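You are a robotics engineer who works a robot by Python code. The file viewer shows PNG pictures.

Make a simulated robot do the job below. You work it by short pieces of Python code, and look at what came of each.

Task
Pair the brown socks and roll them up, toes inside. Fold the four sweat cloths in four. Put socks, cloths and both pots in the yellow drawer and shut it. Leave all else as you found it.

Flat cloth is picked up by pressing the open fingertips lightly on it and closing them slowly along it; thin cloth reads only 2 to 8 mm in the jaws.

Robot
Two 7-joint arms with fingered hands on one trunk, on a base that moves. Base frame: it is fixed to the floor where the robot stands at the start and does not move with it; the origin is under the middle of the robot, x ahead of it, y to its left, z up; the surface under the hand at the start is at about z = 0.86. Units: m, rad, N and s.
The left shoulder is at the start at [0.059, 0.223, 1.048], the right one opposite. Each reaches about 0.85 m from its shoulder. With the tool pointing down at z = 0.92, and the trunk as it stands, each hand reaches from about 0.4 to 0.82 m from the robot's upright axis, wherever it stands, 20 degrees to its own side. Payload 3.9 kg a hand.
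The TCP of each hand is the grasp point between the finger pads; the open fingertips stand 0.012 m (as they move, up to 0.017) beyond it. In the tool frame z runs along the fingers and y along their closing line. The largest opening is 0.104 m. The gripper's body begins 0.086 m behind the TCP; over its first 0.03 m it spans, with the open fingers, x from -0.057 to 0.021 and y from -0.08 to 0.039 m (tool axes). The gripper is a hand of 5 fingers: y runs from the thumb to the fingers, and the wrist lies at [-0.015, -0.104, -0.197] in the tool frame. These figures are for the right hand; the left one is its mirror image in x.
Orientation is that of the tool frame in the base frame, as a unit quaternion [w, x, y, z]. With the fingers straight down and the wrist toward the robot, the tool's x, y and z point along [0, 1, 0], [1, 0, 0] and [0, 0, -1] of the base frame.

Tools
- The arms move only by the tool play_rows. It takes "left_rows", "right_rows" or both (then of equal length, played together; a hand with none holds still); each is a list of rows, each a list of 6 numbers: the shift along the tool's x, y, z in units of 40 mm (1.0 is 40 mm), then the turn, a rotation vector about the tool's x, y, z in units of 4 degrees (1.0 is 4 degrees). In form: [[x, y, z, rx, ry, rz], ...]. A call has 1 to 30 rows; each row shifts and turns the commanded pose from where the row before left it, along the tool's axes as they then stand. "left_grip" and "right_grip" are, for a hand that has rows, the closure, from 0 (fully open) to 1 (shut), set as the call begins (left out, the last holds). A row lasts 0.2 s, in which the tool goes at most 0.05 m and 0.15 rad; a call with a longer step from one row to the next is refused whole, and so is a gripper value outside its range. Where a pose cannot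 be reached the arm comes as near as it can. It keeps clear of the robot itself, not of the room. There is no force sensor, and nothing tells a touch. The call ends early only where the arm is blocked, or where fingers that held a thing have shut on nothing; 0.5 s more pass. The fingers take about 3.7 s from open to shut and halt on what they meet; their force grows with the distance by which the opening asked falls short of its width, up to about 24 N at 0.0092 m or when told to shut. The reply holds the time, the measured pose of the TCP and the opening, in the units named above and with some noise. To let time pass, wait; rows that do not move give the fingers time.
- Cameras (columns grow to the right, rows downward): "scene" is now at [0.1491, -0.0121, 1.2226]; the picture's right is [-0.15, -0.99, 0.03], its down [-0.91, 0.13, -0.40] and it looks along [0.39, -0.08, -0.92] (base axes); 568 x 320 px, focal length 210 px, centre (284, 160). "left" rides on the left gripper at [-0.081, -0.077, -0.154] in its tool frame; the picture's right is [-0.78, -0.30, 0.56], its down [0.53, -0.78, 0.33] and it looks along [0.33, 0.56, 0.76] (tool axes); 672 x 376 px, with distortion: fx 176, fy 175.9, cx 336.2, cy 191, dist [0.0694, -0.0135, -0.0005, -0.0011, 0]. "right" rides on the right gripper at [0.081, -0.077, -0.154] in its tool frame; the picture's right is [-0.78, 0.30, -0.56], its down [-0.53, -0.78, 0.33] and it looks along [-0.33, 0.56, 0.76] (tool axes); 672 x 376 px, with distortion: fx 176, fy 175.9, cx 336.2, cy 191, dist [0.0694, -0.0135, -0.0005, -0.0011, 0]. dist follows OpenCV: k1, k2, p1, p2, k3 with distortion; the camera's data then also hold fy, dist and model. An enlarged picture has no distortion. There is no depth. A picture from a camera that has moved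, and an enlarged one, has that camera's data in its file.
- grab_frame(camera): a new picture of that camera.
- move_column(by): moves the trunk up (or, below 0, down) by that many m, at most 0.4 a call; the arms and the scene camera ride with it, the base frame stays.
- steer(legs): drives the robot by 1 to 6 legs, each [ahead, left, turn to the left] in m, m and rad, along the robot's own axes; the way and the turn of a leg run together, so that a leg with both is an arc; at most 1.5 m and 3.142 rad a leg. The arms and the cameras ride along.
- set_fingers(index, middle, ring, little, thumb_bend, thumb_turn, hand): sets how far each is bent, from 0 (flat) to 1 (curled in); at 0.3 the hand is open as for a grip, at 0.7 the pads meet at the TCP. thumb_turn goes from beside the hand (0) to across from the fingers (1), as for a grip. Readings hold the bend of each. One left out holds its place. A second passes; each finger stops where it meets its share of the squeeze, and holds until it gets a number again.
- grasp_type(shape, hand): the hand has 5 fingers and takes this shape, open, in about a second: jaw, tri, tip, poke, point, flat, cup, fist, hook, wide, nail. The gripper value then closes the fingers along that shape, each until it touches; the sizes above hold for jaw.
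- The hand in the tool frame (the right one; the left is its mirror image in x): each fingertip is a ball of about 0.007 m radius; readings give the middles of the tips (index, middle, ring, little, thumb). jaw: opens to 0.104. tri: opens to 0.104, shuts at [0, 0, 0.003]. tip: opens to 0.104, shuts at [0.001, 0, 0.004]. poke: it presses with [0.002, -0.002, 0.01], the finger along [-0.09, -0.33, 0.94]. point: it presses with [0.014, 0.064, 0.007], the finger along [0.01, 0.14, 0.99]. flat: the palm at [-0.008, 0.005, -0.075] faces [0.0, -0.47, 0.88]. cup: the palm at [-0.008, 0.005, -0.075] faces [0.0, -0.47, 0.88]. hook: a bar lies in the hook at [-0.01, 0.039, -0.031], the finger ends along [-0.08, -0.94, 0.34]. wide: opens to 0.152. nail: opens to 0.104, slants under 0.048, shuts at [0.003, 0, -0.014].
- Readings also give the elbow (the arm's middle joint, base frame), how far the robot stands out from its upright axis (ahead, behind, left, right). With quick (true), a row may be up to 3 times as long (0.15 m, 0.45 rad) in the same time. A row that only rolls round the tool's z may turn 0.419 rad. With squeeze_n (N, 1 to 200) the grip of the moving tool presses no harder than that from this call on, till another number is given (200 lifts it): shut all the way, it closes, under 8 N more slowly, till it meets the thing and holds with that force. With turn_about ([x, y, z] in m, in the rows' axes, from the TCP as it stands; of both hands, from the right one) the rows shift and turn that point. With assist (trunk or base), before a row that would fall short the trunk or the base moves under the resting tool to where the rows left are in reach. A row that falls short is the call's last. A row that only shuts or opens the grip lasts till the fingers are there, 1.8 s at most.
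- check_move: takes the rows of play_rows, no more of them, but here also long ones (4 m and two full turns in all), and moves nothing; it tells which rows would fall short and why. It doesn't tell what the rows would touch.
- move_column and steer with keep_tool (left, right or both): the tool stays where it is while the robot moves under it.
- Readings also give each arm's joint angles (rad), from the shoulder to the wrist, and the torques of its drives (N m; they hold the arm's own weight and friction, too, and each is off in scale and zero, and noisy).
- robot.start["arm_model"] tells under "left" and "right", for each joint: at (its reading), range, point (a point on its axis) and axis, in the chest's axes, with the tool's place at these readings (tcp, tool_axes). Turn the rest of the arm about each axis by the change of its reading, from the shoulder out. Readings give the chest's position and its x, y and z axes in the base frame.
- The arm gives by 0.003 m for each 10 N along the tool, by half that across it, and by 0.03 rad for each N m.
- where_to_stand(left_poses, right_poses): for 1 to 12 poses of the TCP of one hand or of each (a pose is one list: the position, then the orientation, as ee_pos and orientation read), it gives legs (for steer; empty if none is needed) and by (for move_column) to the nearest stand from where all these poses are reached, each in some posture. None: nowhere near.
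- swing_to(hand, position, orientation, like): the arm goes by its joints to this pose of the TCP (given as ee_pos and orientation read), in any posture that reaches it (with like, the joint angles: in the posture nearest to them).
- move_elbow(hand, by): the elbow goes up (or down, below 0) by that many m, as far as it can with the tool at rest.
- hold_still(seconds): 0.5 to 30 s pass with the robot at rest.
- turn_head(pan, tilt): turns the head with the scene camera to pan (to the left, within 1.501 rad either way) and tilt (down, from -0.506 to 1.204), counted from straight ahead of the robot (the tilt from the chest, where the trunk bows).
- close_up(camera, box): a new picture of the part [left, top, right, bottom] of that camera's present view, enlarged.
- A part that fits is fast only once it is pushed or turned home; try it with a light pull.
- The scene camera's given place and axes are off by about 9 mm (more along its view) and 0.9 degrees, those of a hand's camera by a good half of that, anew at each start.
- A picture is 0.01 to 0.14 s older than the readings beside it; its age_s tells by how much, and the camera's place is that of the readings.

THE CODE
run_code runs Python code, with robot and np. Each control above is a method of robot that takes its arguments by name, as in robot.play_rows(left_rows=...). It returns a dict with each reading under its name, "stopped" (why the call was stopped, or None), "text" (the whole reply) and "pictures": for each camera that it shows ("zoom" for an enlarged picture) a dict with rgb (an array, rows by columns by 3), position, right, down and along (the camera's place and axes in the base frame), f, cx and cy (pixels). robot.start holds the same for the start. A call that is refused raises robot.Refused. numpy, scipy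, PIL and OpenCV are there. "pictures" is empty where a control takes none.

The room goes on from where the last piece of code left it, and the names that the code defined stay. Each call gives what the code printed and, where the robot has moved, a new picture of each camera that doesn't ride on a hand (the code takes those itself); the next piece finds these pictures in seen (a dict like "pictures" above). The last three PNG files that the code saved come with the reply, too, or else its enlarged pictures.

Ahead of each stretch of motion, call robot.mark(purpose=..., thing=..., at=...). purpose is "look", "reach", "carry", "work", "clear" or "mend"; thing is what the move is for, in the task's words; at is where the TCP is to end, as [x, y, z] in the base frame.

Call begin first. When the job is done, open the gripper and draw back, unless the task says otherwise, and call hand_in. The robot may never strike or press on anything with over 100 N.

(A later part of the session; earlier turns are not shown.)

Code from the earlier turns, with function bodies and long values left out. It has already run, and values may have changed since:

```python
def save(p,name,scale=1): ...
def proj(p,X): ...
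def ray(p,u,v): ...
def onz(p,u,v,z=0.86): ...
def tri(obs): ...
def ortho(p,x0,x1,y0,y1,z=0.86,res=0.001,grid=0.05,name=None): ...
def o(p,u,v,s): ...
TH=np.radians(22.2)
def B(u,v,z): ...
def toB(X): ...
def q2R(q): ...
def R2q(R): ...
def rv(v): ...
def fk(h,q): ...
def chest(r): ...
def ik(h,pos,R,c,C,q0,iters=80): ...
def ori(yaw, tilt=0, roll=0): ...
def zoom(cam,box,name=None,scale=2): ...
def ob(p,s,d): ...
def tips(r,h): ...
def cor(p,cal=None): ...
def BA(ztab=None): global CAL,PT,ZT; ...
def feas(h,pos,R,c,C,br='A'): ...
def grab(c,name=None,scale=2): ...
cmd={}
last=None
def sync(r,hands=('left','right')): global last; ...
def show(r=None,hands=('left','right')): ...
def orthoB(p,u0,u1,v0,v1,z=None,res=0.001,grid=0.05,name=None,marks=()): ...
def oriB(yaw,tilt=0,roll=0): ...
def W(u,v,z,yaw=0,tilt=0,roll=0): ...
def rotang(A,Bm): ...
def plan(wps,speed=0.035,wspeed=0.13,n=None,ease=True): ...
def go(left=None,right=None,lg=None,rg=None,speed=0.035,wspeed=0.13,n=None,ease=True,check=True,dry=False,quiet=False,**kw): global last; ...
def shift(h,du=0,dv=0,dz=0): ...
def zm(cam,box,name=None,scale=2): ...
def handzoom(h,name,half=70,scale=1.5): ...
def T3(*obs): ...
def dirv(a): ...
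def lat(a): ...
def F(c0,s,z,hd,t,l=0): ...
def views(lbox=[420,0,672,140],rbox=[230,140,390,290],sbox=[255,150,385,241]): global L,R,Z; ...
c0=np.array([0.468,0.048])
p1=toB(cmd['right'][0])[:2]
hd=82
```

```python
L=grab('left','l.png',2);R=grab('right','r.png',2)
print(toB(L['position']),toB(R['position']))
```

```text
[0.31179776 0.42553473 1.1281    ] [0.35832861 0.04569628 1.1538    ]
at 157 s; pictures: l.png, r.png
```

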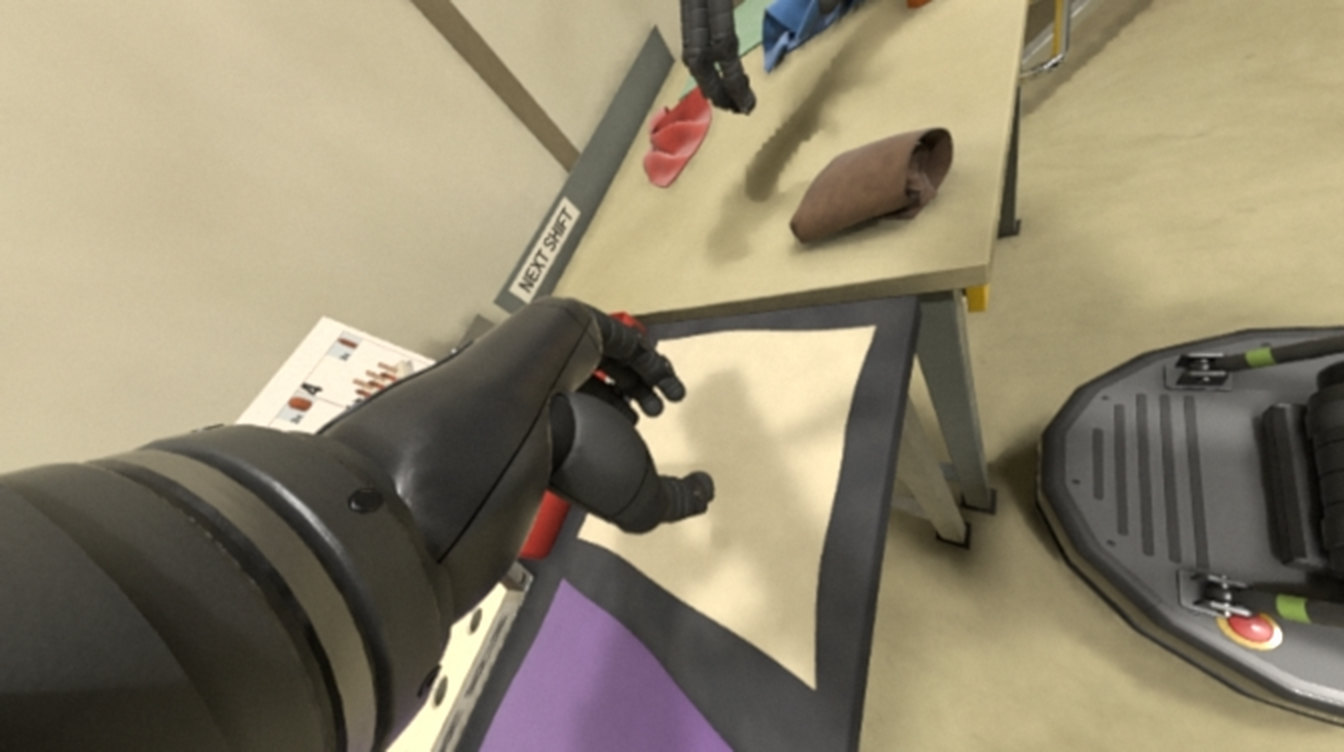

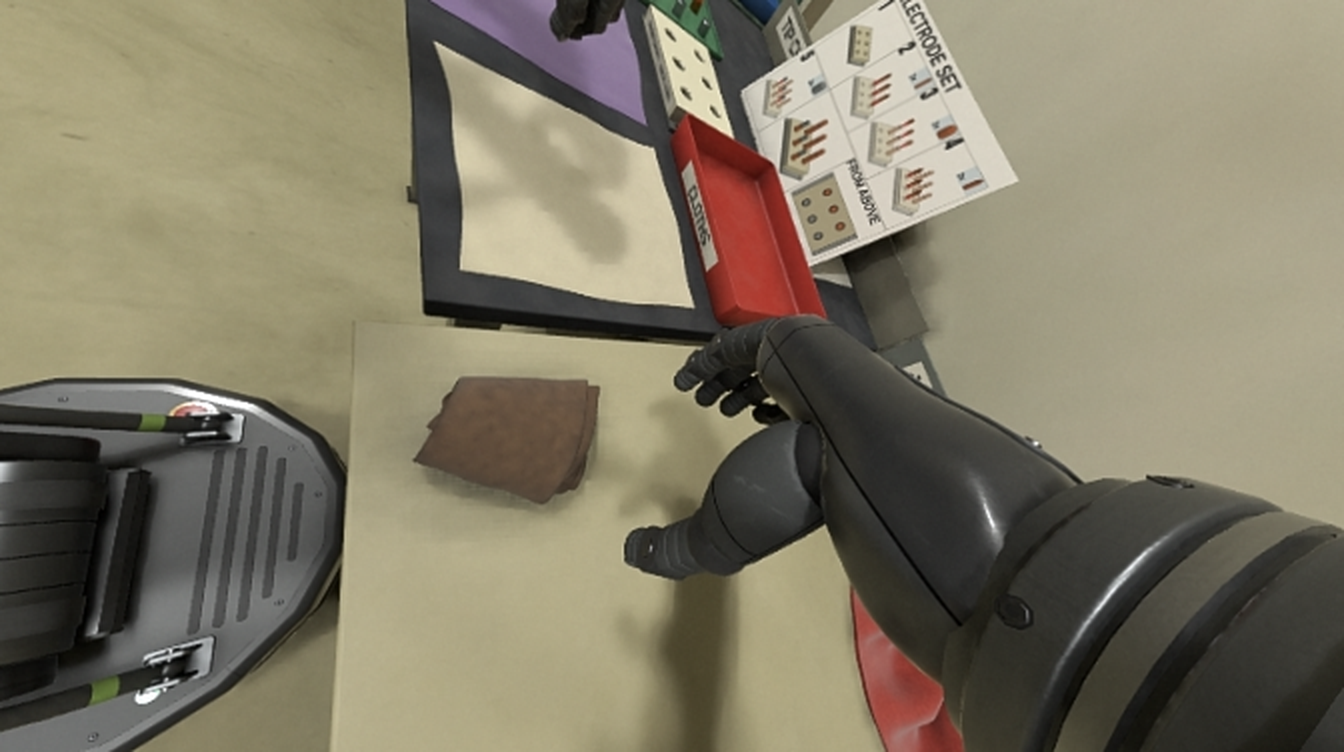

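```python
def baseB(r=None):
    r=r or last; x,y,th=r['robot x, y, heading']; return toB(np.array([x,y,0]))[:2],th-TH
def steer_to(u,v,dth=0,**kw):
    b,th=baseB(); d=np.array([u,v])-b; c_,s_=np.cos(th),np.sin(th)
    r=robot.steer(legs=[[float(c_*d[0]+s_*d[1]),float(-s_*d[0]+c_*d[1]),float(dth-th) if abs(dth-th)>0.02 else 0.0]],**kw); sync(r); print('base',baseB(r),r['stopped']); return r
robot.mark(purpose="reach", thing="red sweat cloth", at=B(0.80,-0.31,0.89).tolist())
steer_to(0.10,-0.12)
r=go(left=[W(0.56,0.06,0.99,-25,12),W(0.70,-0.02,0.97,-5,15)],right=[W(0.56,-0.27,1.0,28,8),W(0.69,-0.37,0.99,5,15)],lg=0.55,rg=0.55)
L=grab('left','l.png',1.7);R=grab('right','r.png',1.7);Z=zm('scene',[230,70,400,166],'z.png')
```

```text
base (array([ 0.10062993, -0.12023505]), np.float64(-0.006463093942741138)) None
t 162.7 stopped None base [0.1386, -0.0733, 0.381] chest [0.1226, -0.0808, 1.1791] pitch 2.0
left uvz [ 0.6996 -0.0195  0.9708] err mm [-0.4  0.5  0.8] rot err [ 0.1 -0.2  0.1] gap 0.0461 bend [0.52, 0.52, 0.52, 0.52, 0.53, 1.0]
   tipz [0.9748 0.9746 0.9787 0.9907 0.9596] q [0.937, 0.401, -0.77, 1.738, 0.332, -1.405, 0.723] tau [15.14, 1.81, 4.44, 5.82, -0.97, 0.83, -0.03] elbow [0.37 0.22 1.  ]
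right uvz [ 0.6908 -0.3696  0.9901] err mm [0.8 0.4 0.1] rot err [-0.1  0.  -0.1] gap 0.0474 bend [0.52, 0.52, 0.52, 0.52, 0.5, 1.0]
   tipz [0.9936 0.9944 0.9983 1.0097 0.9795] q [1.185, 0.922, -1.082, 1.803, 0.738, -1.08, 0.803] tau [15.12, 2.89, 7.87, 1.91, -0.65, 0.56, -0.01] elbow [ 0.32 -0.6   1.1 ]
at 163 s; pictures: scene, l.png, r.png, z.png
```

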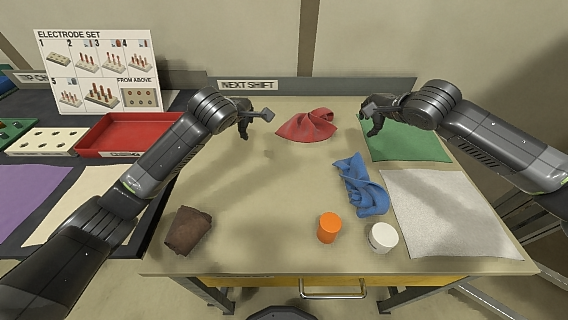

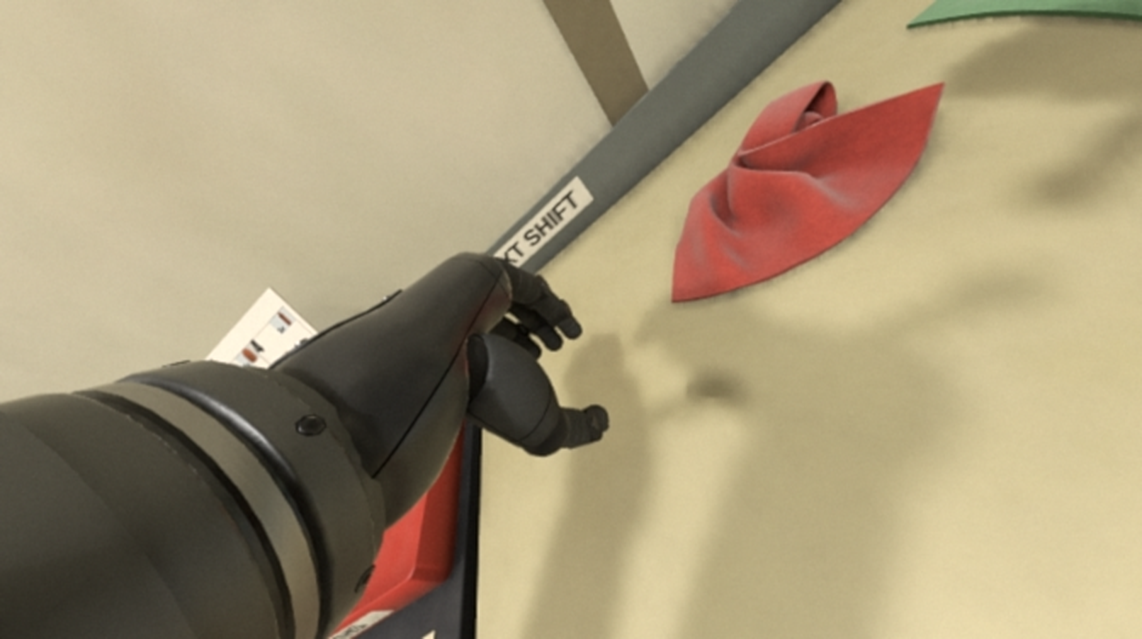

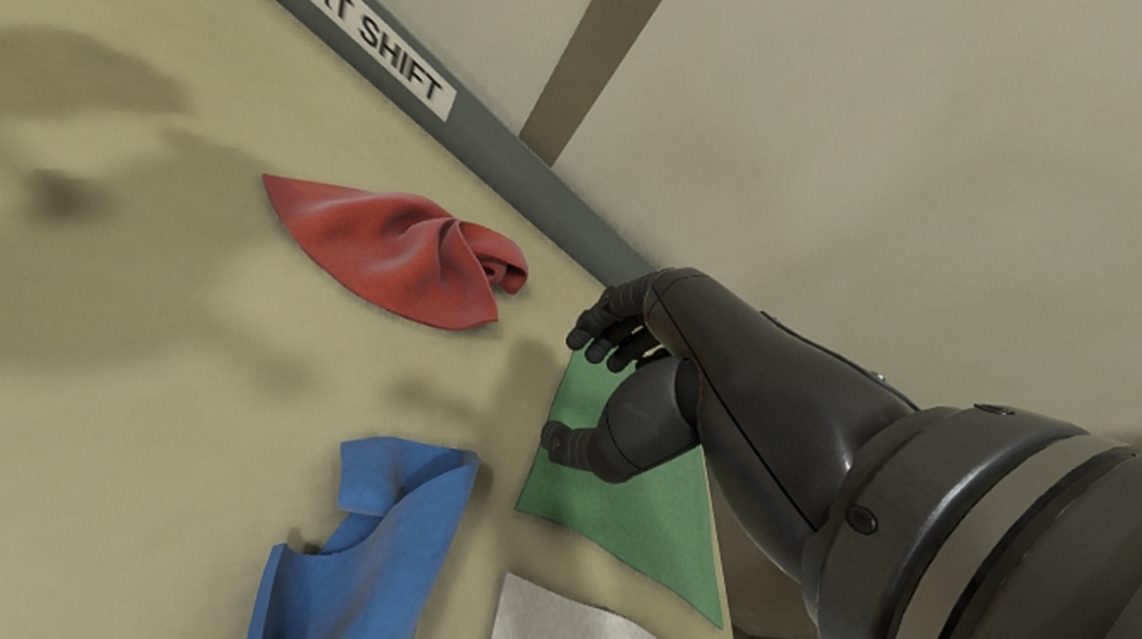

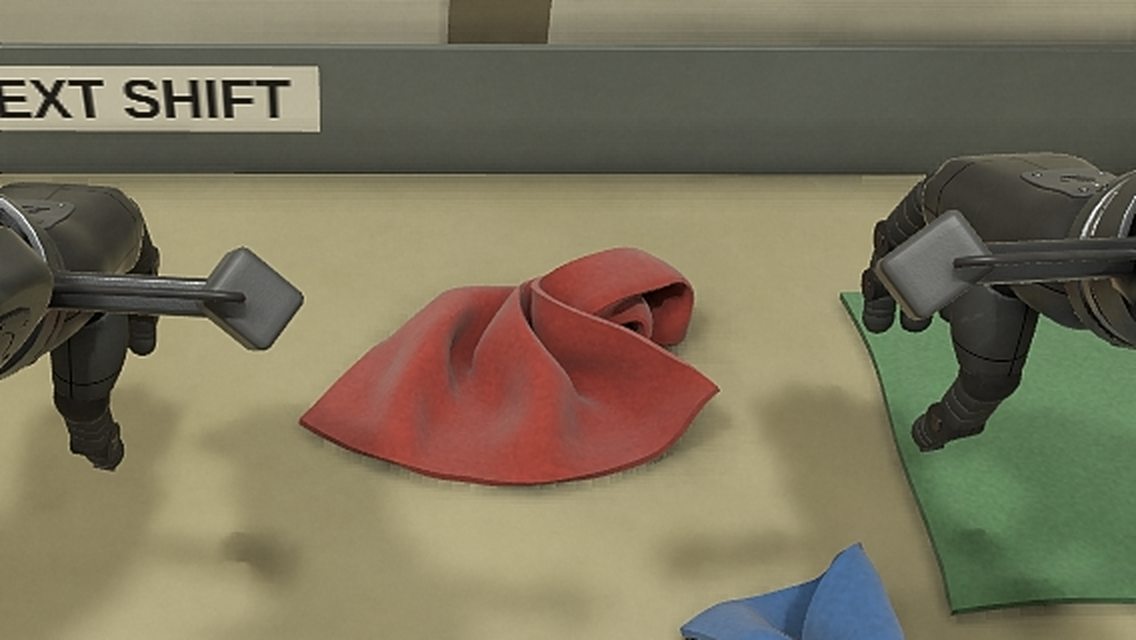

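```python
print('redl',T3((L,1.7,672,301),(R,1.7,263,175),(Z,2,300,421)))
print('redr',T3((L,1.7,944,84),(R,1.7,498,320),(Z,2,719,389)))
print('ridge',T3((L,1.7,738,153),(R,1.7,455,219),(Z,2,530,280)))
print('bluepeak',T3((R,1.7,477,455),(Z,2,860,543)))
print('gfl',T3((L,1.7,907,26),(Z,2,840,294)))
Lz=zm('left',[380,30,570,190],'l.png',1.5);Rz=zm('right',[145,90,325,210],'r.png',1.7)
a=orthoB(Z,0.70,1.0,-0.42,-0.05,z=0.864,res=0.0004,grid=0.02,name='z.png')
```

```text
redl (array([ 0.802 , -0.096 ,  0.8665]), [0.0007, 0.0003, 0.0009])
redr (array([ 0.7907, -0.32  ,  0.8977]), [0.0007, 0.0006, 0.0008])
ridge (array([ 0.8637, -0.2241,  0.9137]), [0.0013, 0.0027, 0.0016])
bluepeak (array([ 0.6616, -0.3581,  0.9115]), [0.0022, 0.0022])
gfl (array([ 0.9272, -0.4271,  0.862 ]), [0.0005, 0.0005])
at 163 s; pictures: l.png, r.png, z.png
```

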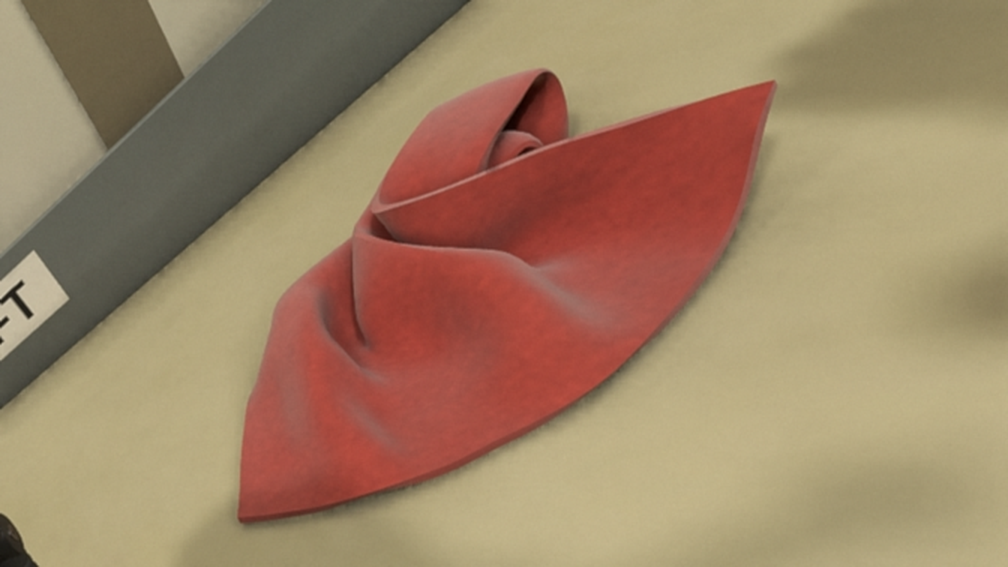

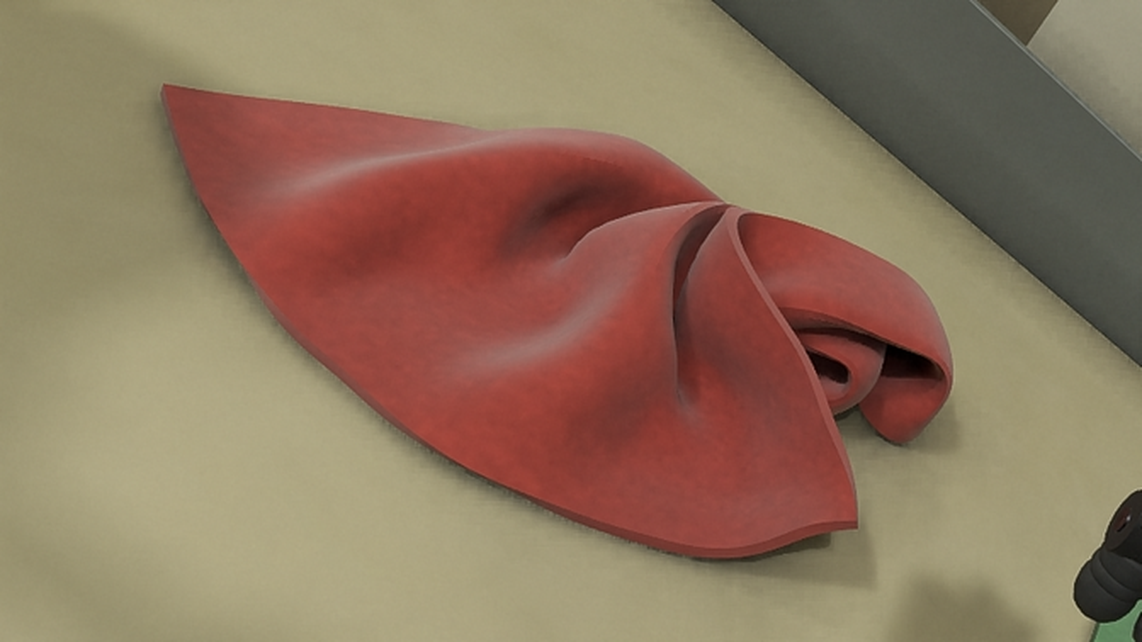

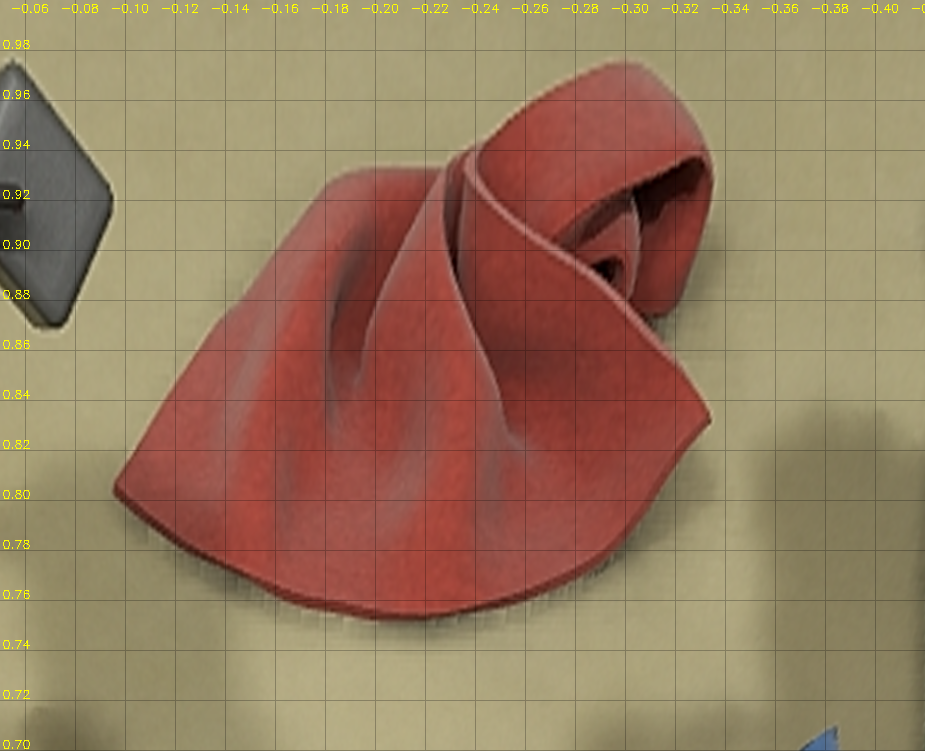

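```python
robot.mark(purpose="reach", thing="two corners of the red sweat cloth", at=B(0.795,-0.285,0.886).tolist())
pL=np.array([0.7967,-0.1253]); pR=np.array([0.7955,-0.286])
a=dict(left=[W(0.775,-0.095,0.92,-38,10),W(*pL,0.888,-47,6)],right=[W(0.755,-0.355,0.93,45,28),F(pR,-0.045,0.892,62,35)],lg=0.68,rg=0.57,speed=0.025)
r=go(**a)
L=zm('left',[270,140,470,290],'l.png',1.5);R=zm('right',[200,120,400,290],'r.png',1.5);Z=zm('scene',[250,90,380,163],'z.png')
```

```text
t 166.0 stopped None base [0.1386, -0.0732, 0.381] chest [0.124, -0.0807, 1.1797] pitch 2.1
left uvz [ 0.7967 -0.125   0.8885] err mm [0.  0.3 0.5] rot err [-0.   0.2  0.2] gap 0.0333 bend [0.57, 0.57, 0.57, 0.57, 0.57, 1.0]
   tipz [0.8873 0.8873 0.8916 0.9029 0.8827] q [1.258, -0.021, -0.796, 0.522, 1.091, -0.932, -0.55] tau [18.57, -1.67, 2.54, 6.99, 0.2, 0.97, -0.01] elbow [0.43 0.08 1.08]
right uvz [ 0.7748 -0.3253  0.8924] err mm [0.5 0.5 0.4] rot err [0.1 0.1 0. ] gap 0.045 bend [0.53, 0.53, 0.53, 0.53, 0.52, 1.0]
   tipz [0.9061 0.9055 0.9092 0.9202 0.873 ] q [1.136, 0.417, -0.768, 0.456, 2.155, -1.148, -1.593] tau [19.29, 2.59, 3.81, 4.32, 0.92, 0.01, -0.02] elbow [ 0.4  -0.46  1.05]
at 166 s; pictures: scene, l.png, r.png, z.png
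```

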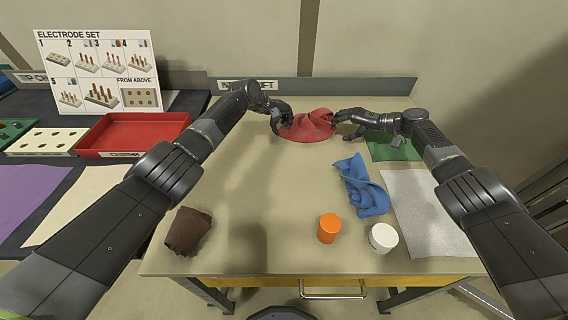

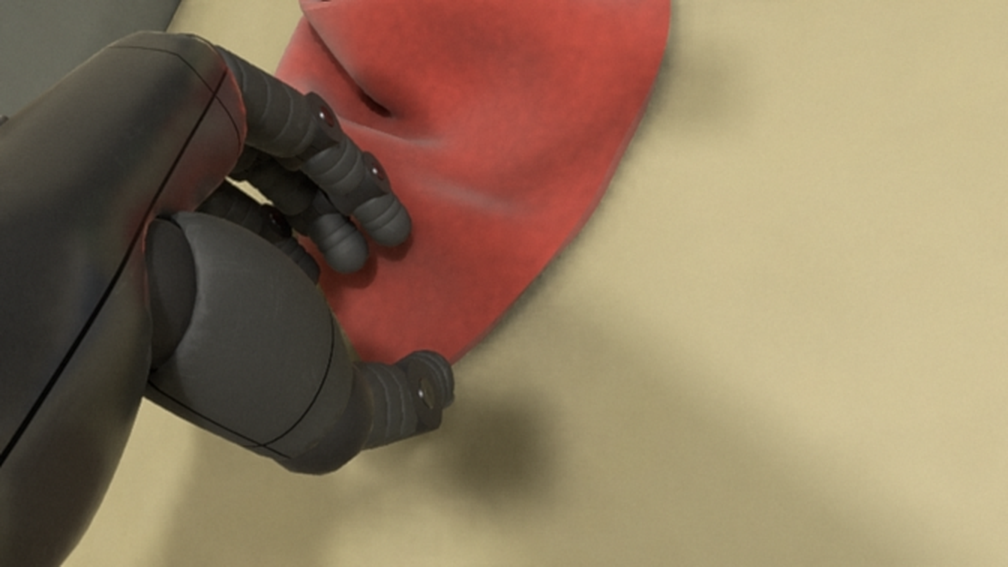

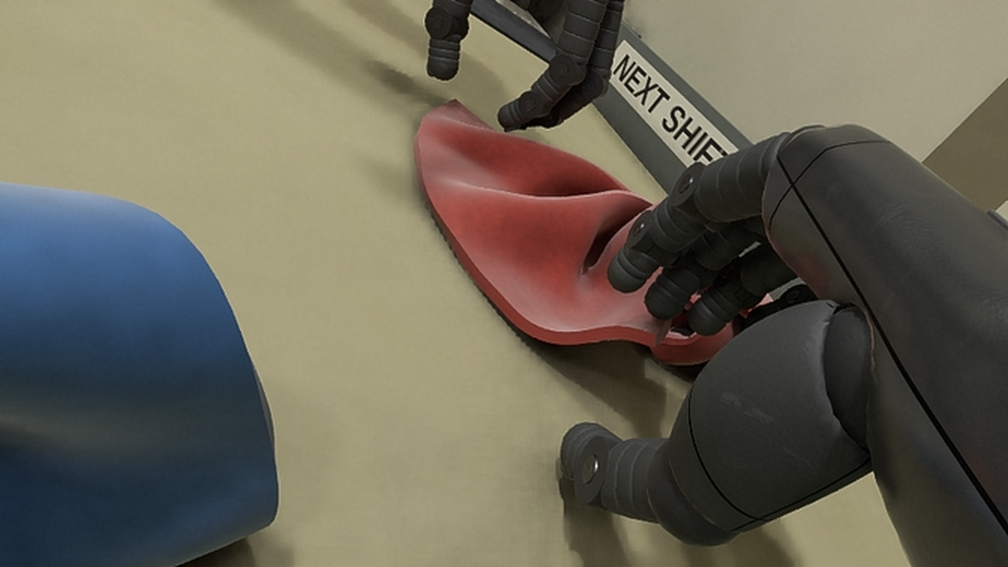

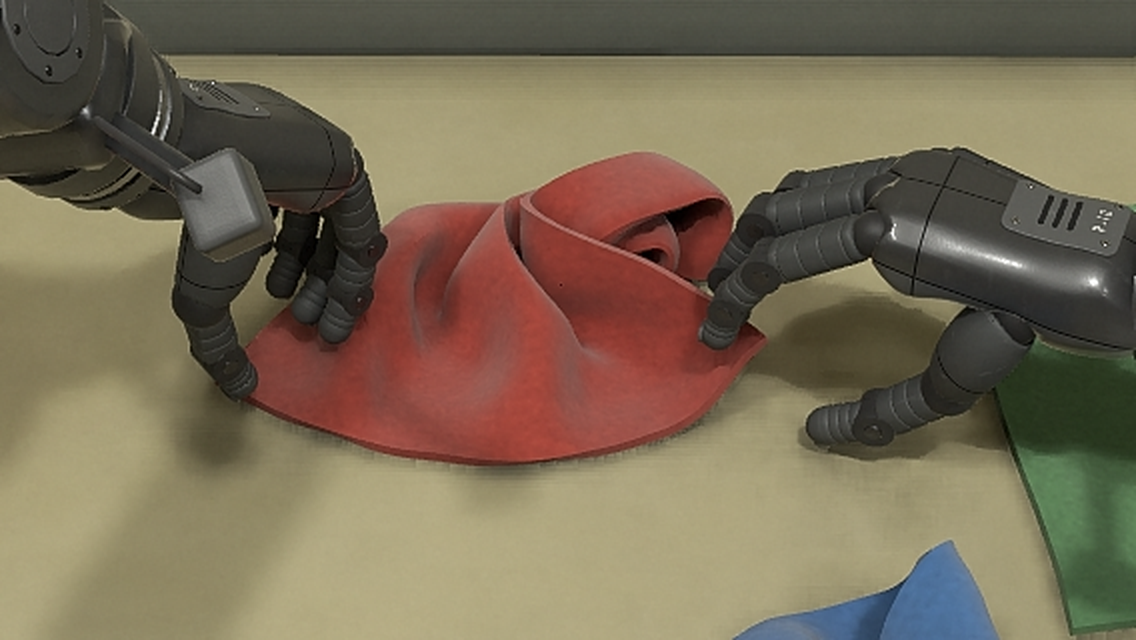

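```python
r=go(left=W(*pL,0.8712,-47,5),right=F(pR,-0.004,0.891,62,35),speed=0.01)
r=go(left=W(*pL,0.8705,-47,5),right=F(pR,-0.002,0.887,62,35),lg=1.0,rg=1.0,n=8,ease=False)
L=zm('left',[270,140,470,290],'l.png',1.5);R=zm('right',[200,120,400,290],'r.png',1.5);Z=zm('scene',[250,90,380,163],'z.png')
```

```text
t 168.4 stopped None base [0.1386, -0.0732, 0.381] chest [0.1233, -0.0805, 1.1796] pitch 2.0
left uvz [ 0.7973 -0.1254  0.8738] err mm [ 0.6 -0.1  2.6] rot err [-0.   0.2  0.1] gap 0.0339 bend [0.57, 0.57, 0.57, 0.57, 0.57, 1.0]
   tipz [0.8722 0.8722 0.8765 0.8877 0.8689] q [1.307, -0.038, -0.99, 0.408, 1.3, -0.862, -0.593] tau [16.74, -1.55, 2.0, 4.59, 0.03, 0.55, 0.01] elbow [0.44 0.07 1.09]
right uvz [ 0.7916 -0.2878  0.891 ] err mm [-2.   1.7  0. ] rot err [0.  0.1 0.1] gap 0.045 bend [0.53, 0.53, 0.53, 0.53, 0.52, 1.0]
   tipz [0.9048 0.9042 0.9078 0.9188 0.8716] q [1.234, 0.274, -0.841, 0.216, 2.218, -1.155, -1.686] tau [21.18, 1.17, 2.58, 3.47, 0.95, -0.21, -0.01] elbow [ 0.42 -0.42  1.08]
t 172.9 stopped None base [0.1386, -0.0733, 0.381] chest [0.1236, -0.0805, 1.1789] pitch 2.1
left uvz [ 0.7974 -0.1262  0.8747] err mm [ 0.7 -0.9  4.2] rot err [-0.3  0.2  0.2] gap 0.0 bend [0.69, 0.7, 0.72, 0.72, 0.7, 1.0]
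   tipz [0.871  0.8711 0.875  0.8874 0.8708] q [1.321, -0.019, -1.087, 0.429, 1.386, -0.841, -0.576] tau [15.15, 0.35, 1.43, 3.69, -0.31, 0.22, -0.02] elbow [0.44 0.08 1.1 ]
right uvz [ 0.7919 -0.286   0.8878] err mm [-2.6  1.7  0.8] rot err [0.1 0.1 0. ] gap 0.0 bend [0.7, 0.71, 0.72, 0.72, 0.7, 1.0]
   tipz [0.8862 0.885  0.8868 0.8987 0.8812] q [1.244, 0.258, -0.871, 0.178, 2.255, -1.162, -1.709] tau [20.97, 0.78, 2.47, 3.88, 0.91, -0.16, 0.02] elbow [ 0.42 -0.41  1.08]
at 173 s; pictures: scene, l.png, r.png, z.png
```

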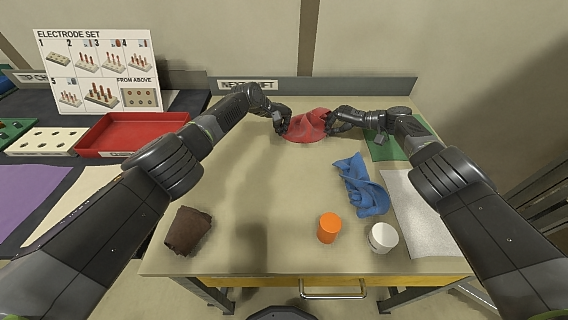

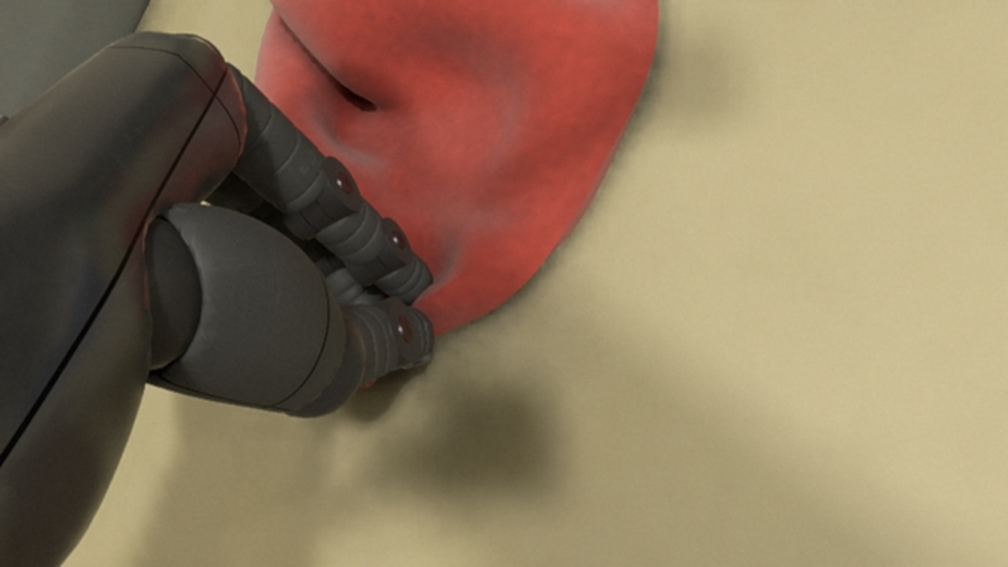

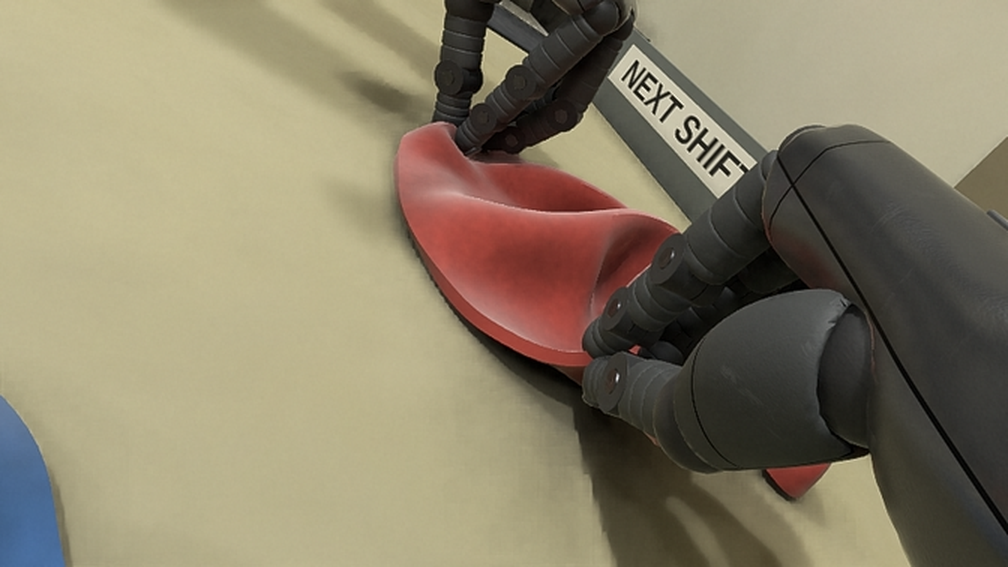

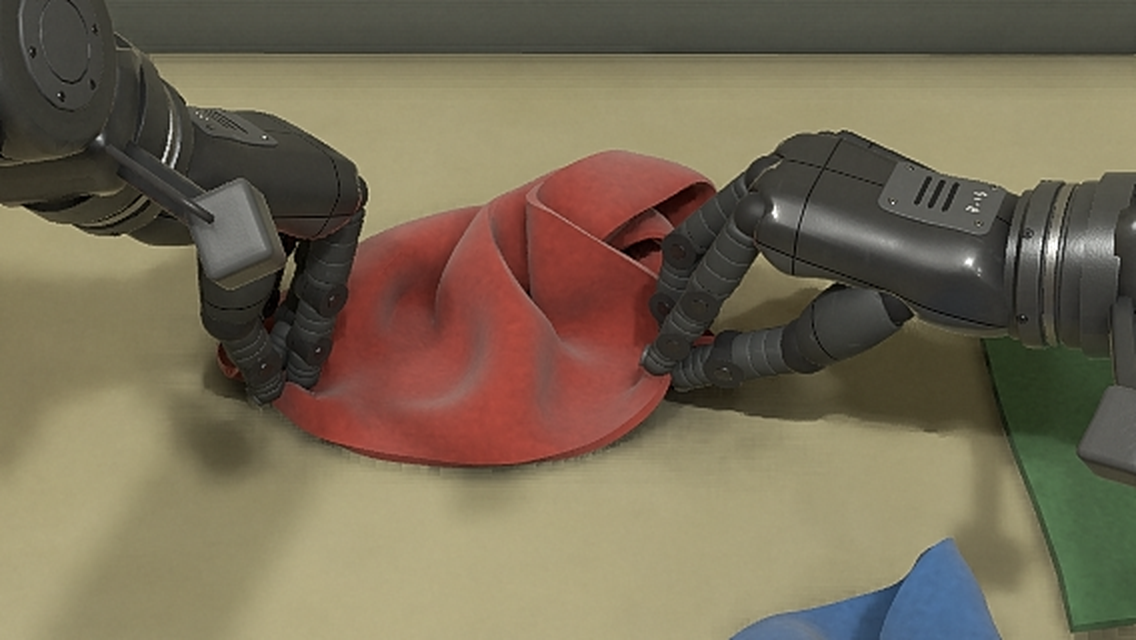

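```python
robot.mark(purpose="work", thing="spread out the red sweat cloth", at=B(0.63,-0.08,1.15).tolist())
def pair(u,vc,z,sep,yaw,tilt): return W(u,vc+sep/2,z,-yaw,tilt),W(u,vc-sep/2,z,yaw,tilt)
w2=pair(0.70,-0.11,1.04,0.19,25,28); w3=pair(0.63,0.0,1.15,0.198,14,35)
r=go(left=[W(0.785,-0.118,0.915,-42,12),w2[0],w3[0]],right=[W(0.78,-0.288,0.92,52,32),w2[1],w3[1]],speed=0.028)
L=grab('left','l.png',1.7);R=grab('right','r.png',1.7);Z=zm('scene',[130,30,350,240],'z.png',1.5)
```

```text
t 176.8 stopped None base [0.1386, -0.0733, 0.381] chest [0.1211, -0.0788, 1.1798] pitch 1.9
left uvz [0.6294 0.101  1.1501] err mm [-0.6  2.   0.1] rot err [ 0.  -0.1  0.1] gap 0.0 bend [0.69, 0.7, 0.72, 0.72, 0.7, 1.0]
   tipz [1.1487 1.1495 1.1502 1.1616 1.1432] q [1.232, 1.112, -0.855, 2.168, 0.768, -1.04, 0.84] tau [10.59, 4.08, 5.38, -0.05, -1.58, 0.62, -0.05] elbow [0.28 0.39 1.13]
right uvz [ 0.627  -0.0961  1.1509] err mm [-3.   2.9  0.9] rot err [-0.2  0.  -0.3] gap 0.0 bend [0.69, 0.71, 0.72, 0.72, 0.7, 1.0]
   tipz [1.1493 1.1481 1.15   1.162  1.1434] q [1.482, 0.365, -1.189, 2.007, 0.396, -1.501, 1.171] tau [16.48, 0.14, 7.34, 0.23, -1.08, -0.05, -0.15] elbow [ 0.43 -0.44  1.15]
at 178 s; pictures: scene, l.png, r.png, z.png
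```

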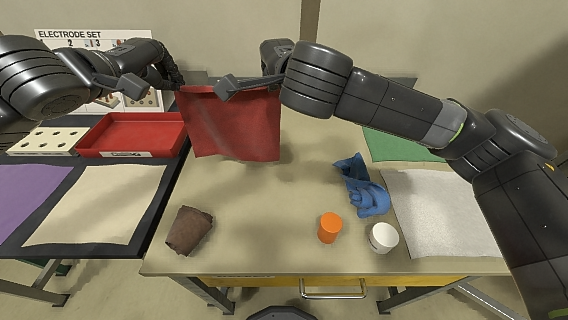

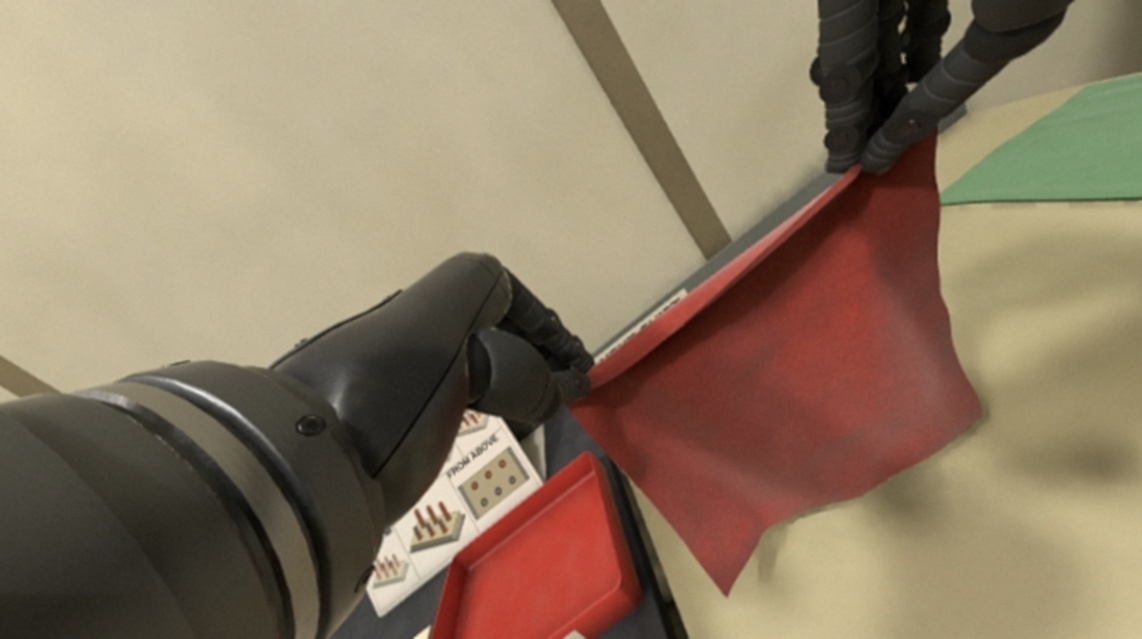

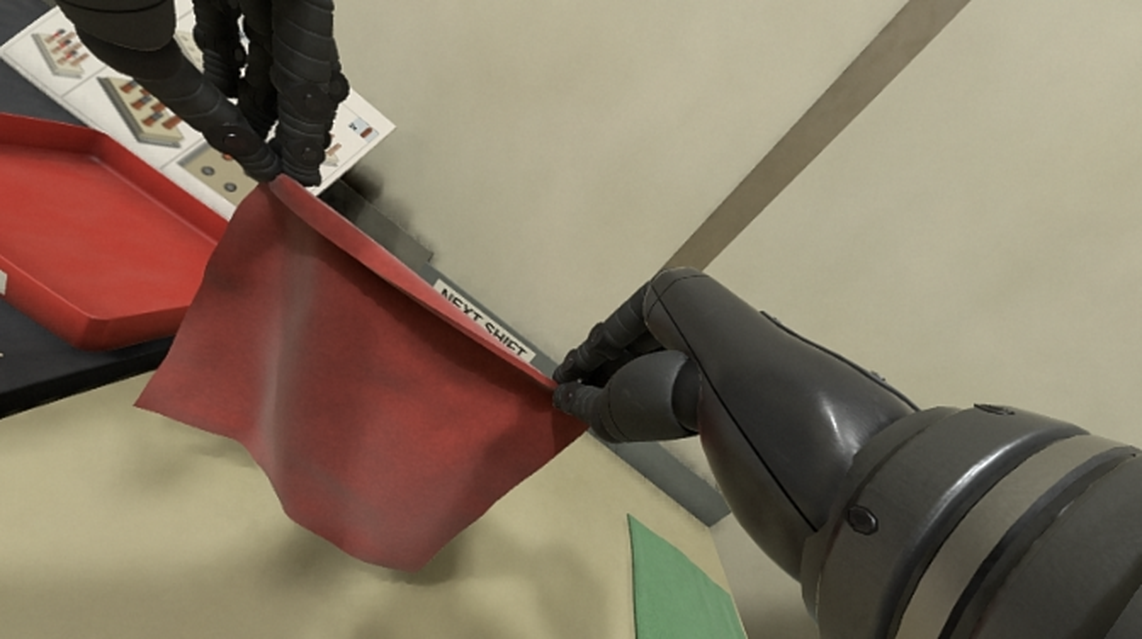

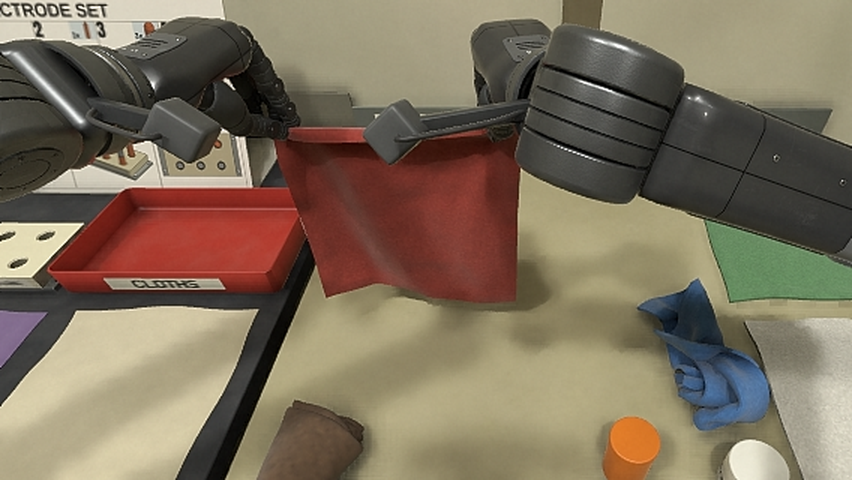

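```python
print('bl',T3((L,1.7,726,596),(R,1.7,134,405),(Z,1.5,327,297)))
print('br',T3((L,1.7,981,420),(R,1.7,421,569),(Z,1.5,516,300)))
Lz=zm('left',[300,170,420,280],'l.png',1.2);Rz=zm('right',[260,170,380,280],'r.png',1.2)
Lz2=zm('left',[440,30,600,150],'l2.png',1.2)
```

```text
bl (array([0.6318, 0.1359, 0.9077]), [0.006, 0.0079, 0.003])
br (array([ 0.6504, -0.1163,  0.8854]), [0.0048, 0.009, 0.0051])
at 180 s; pictures: l.png, r.png, l2.png
```

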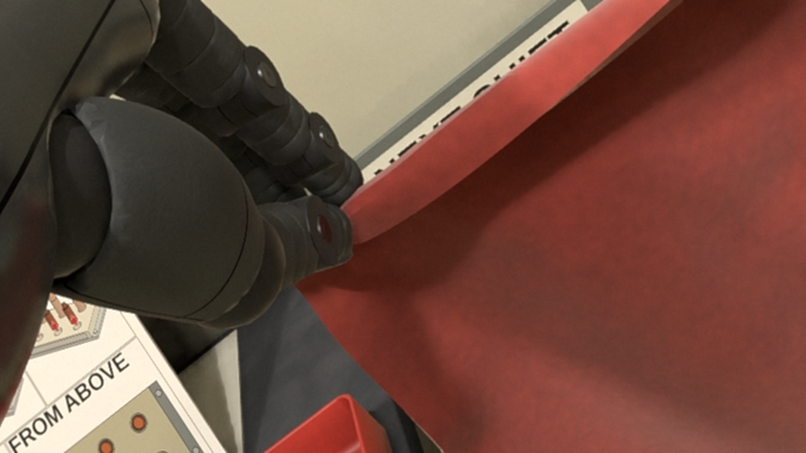

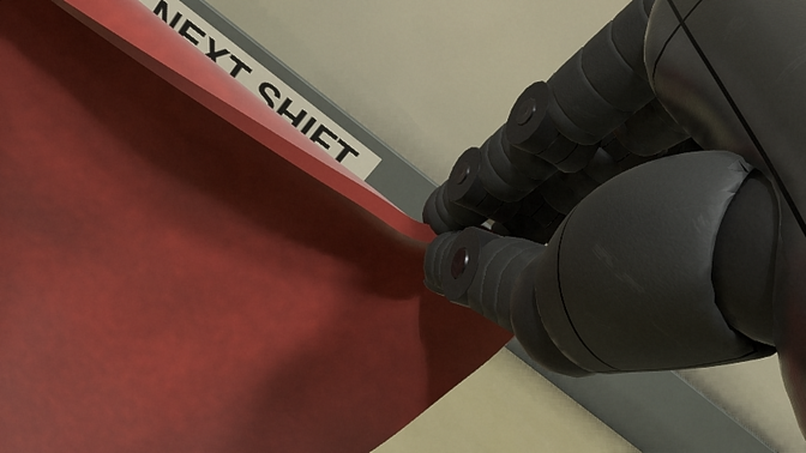

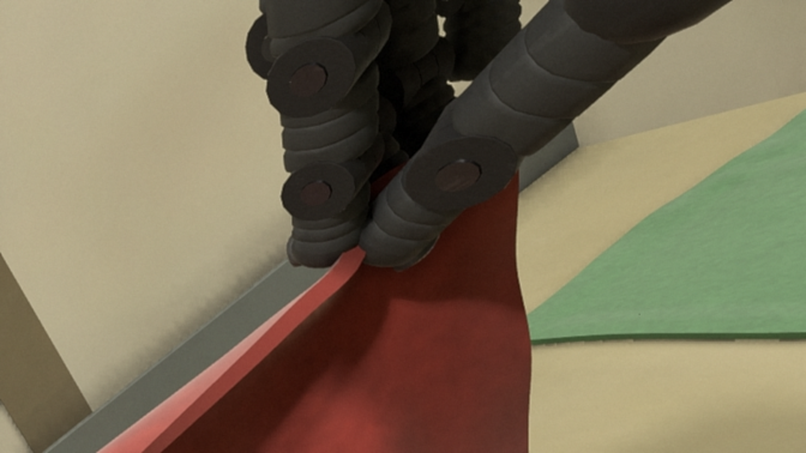

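```python
robot.mark(purpose="work", thing="fold the red sweat cloth in half", at=B(0.60,-0.075,0.885).tolist())
def pr(u,vc,z,sep,yaw,tilt,dzl=0,dul=0): return W(u+dul,vc+sep/2,z+dzl,-yaw,tilt),W(u,vc-sep/2,z,yaw,tilt)
ws=[pr(0.555,0.015,1.14,0.196,14,35,-0.012),pr(0.575,0.015,1.118,0.196,14,35,-0.015),pr(0.66,0.015,1.055,0.196,14,28,-0.015),pr(0.765,0.015,0.965,0.196,14,22,-0.01,-0.008)]
r=go(left=[w[0] for w in ws],right=[w[1] for w in ws],speed=0.018)
L=grab('left','l.png',1.7);R=grab('right','r.png',1.7);Z=zm('scene',[160,80,340,200],'z.png',1.7)
```

```text
t 185.2 stopped None base [0.1386, -0.0733, 0.381] chest [0.1223, -0.0784, 1.1795] pitch 2.0
left uvz [0.7564 0.1132 0.9552] err mm [-0.6  0.2  0.2] rot err [-0.1  0.   0. ] gap 0.0 bend [0.71, 0.67, 0.72, 0.72, 0.73, 1.0]
   tipz [0.9517 0.9527 0.9553 0.9676 0.9564] q [1.114, 0.82, -1.073, 1.541, 0.744, -0.738, 0.579] tau [14.63, 3.88, 5.48, 4.13, -0.7, 1.02, 0.02] elbow [0.34 0.33 1.08]
right uvz [ 0.7635 -0.0815  0.9661] err mm [-1.5  1.5  1.1] rot err [-0.2 -0.2 -0.2] gap 0.0 bend [0.69, 0.71, 0.72, 0.72, 0.7, 1.0]
   tipz [0.9635 0.9628 0.9654 0.9782 0.9597] q [1.319, 0.201, -1.34, 1.306, 0.415, -0.99, 1.035] tau [19.07, -1.23, 7.01, 2.1, -0.67, 0.53, -0.05] elbow [ 0.43 -0.39  1.09]
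at 186 s; pictures: scene, l.png, r.png, z.png
```

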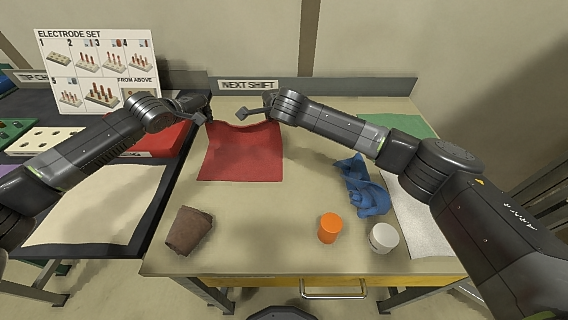

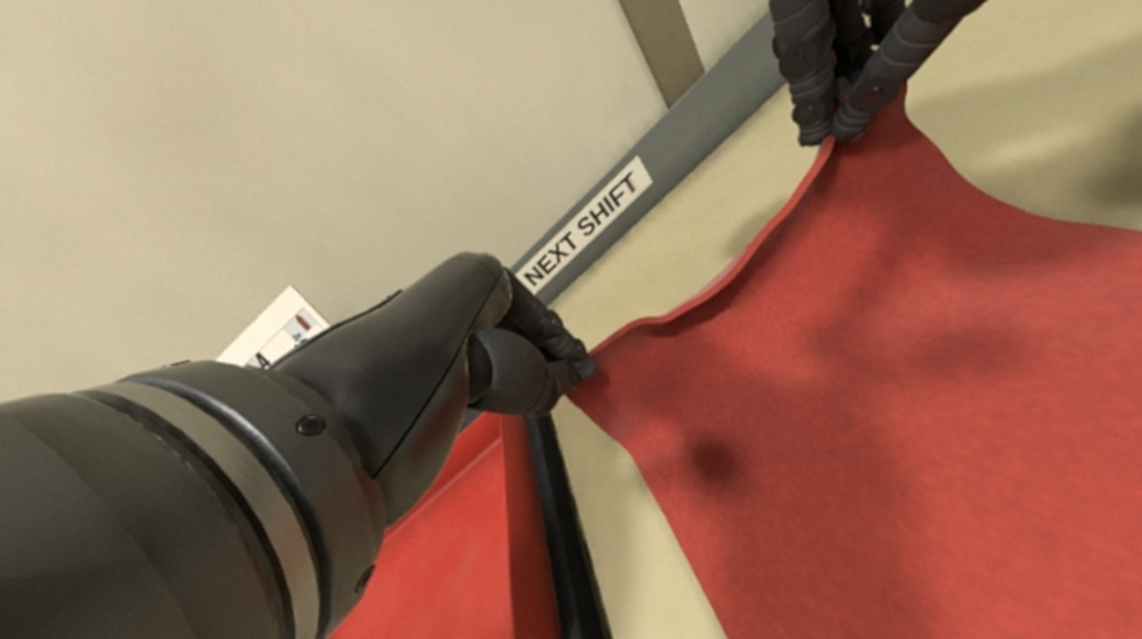

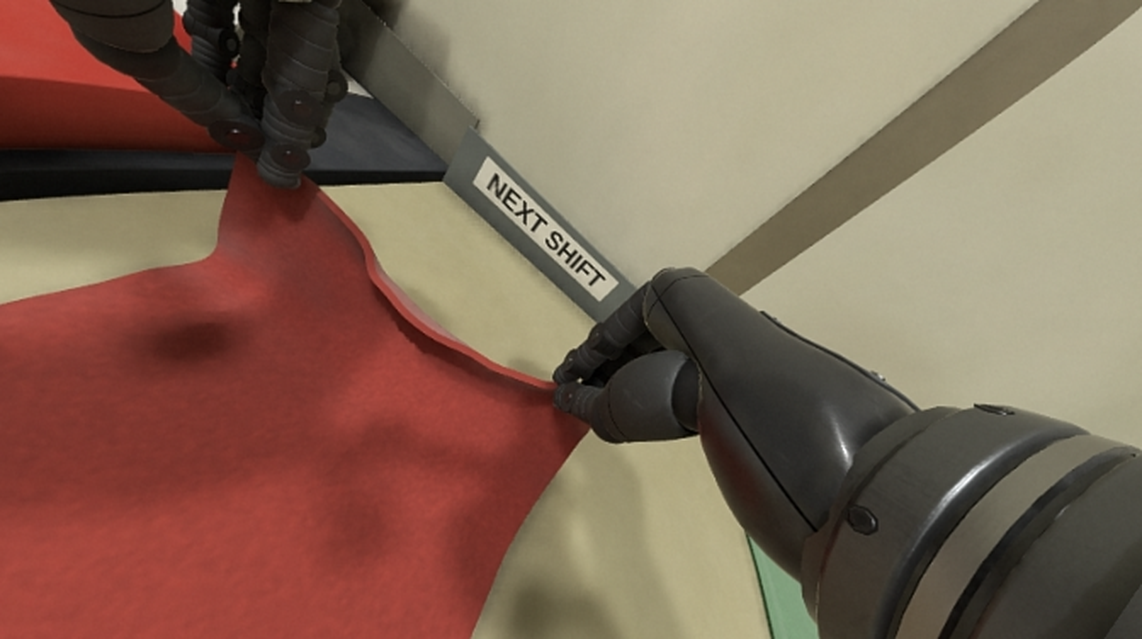

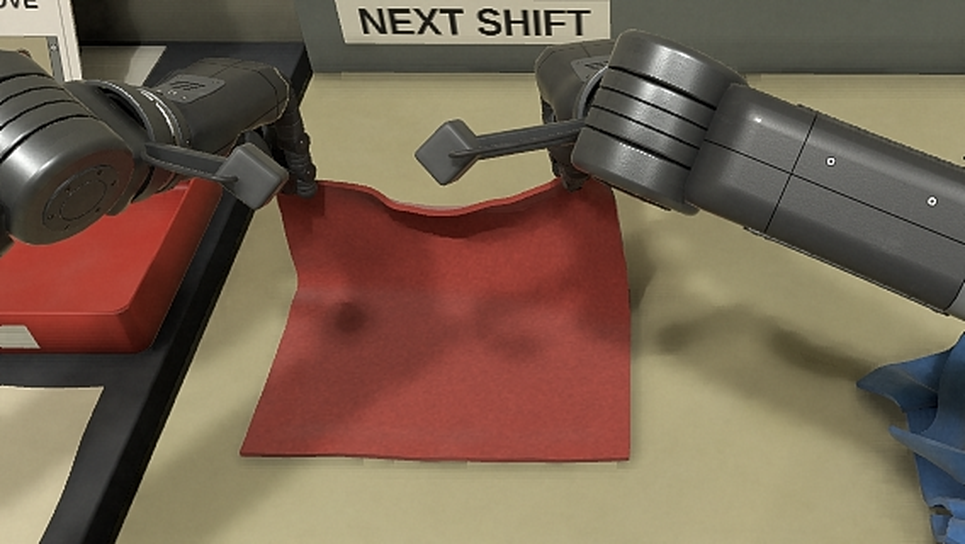

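```python
print(last['left_fingertips'],last['right_fingertips'])
Rz=zm('right',[100,40,220,140],'r.png',1.4)
Lz=zm('left',[290,160,410,260],'l.png',1.4)
a=orthoB(Z,0.52,0.85,-0.2,0.22,z=0.864,res=0.0004,grid=0.02,name='z.png')
```

```text
[[-0.0063, -0.0016, 0.0031], [0.0144, 0.0075, 0.0057], [0.0281, -0.0002, -0.0002], [0.042, 0.0023, -0.0124], [0.0025, 0.0022, -0.0004]] [[0.0061, 0.0027, 0.0039], [-0.0125, 0.0008, 0.004], [-0.0282, -0.001, 0.0005], [-0.0424, 0.0017, -0.0122], [-0.0007, -0.0078, 0.0037]]
at 186 s; pictures: r.png, l.png, z.png
```

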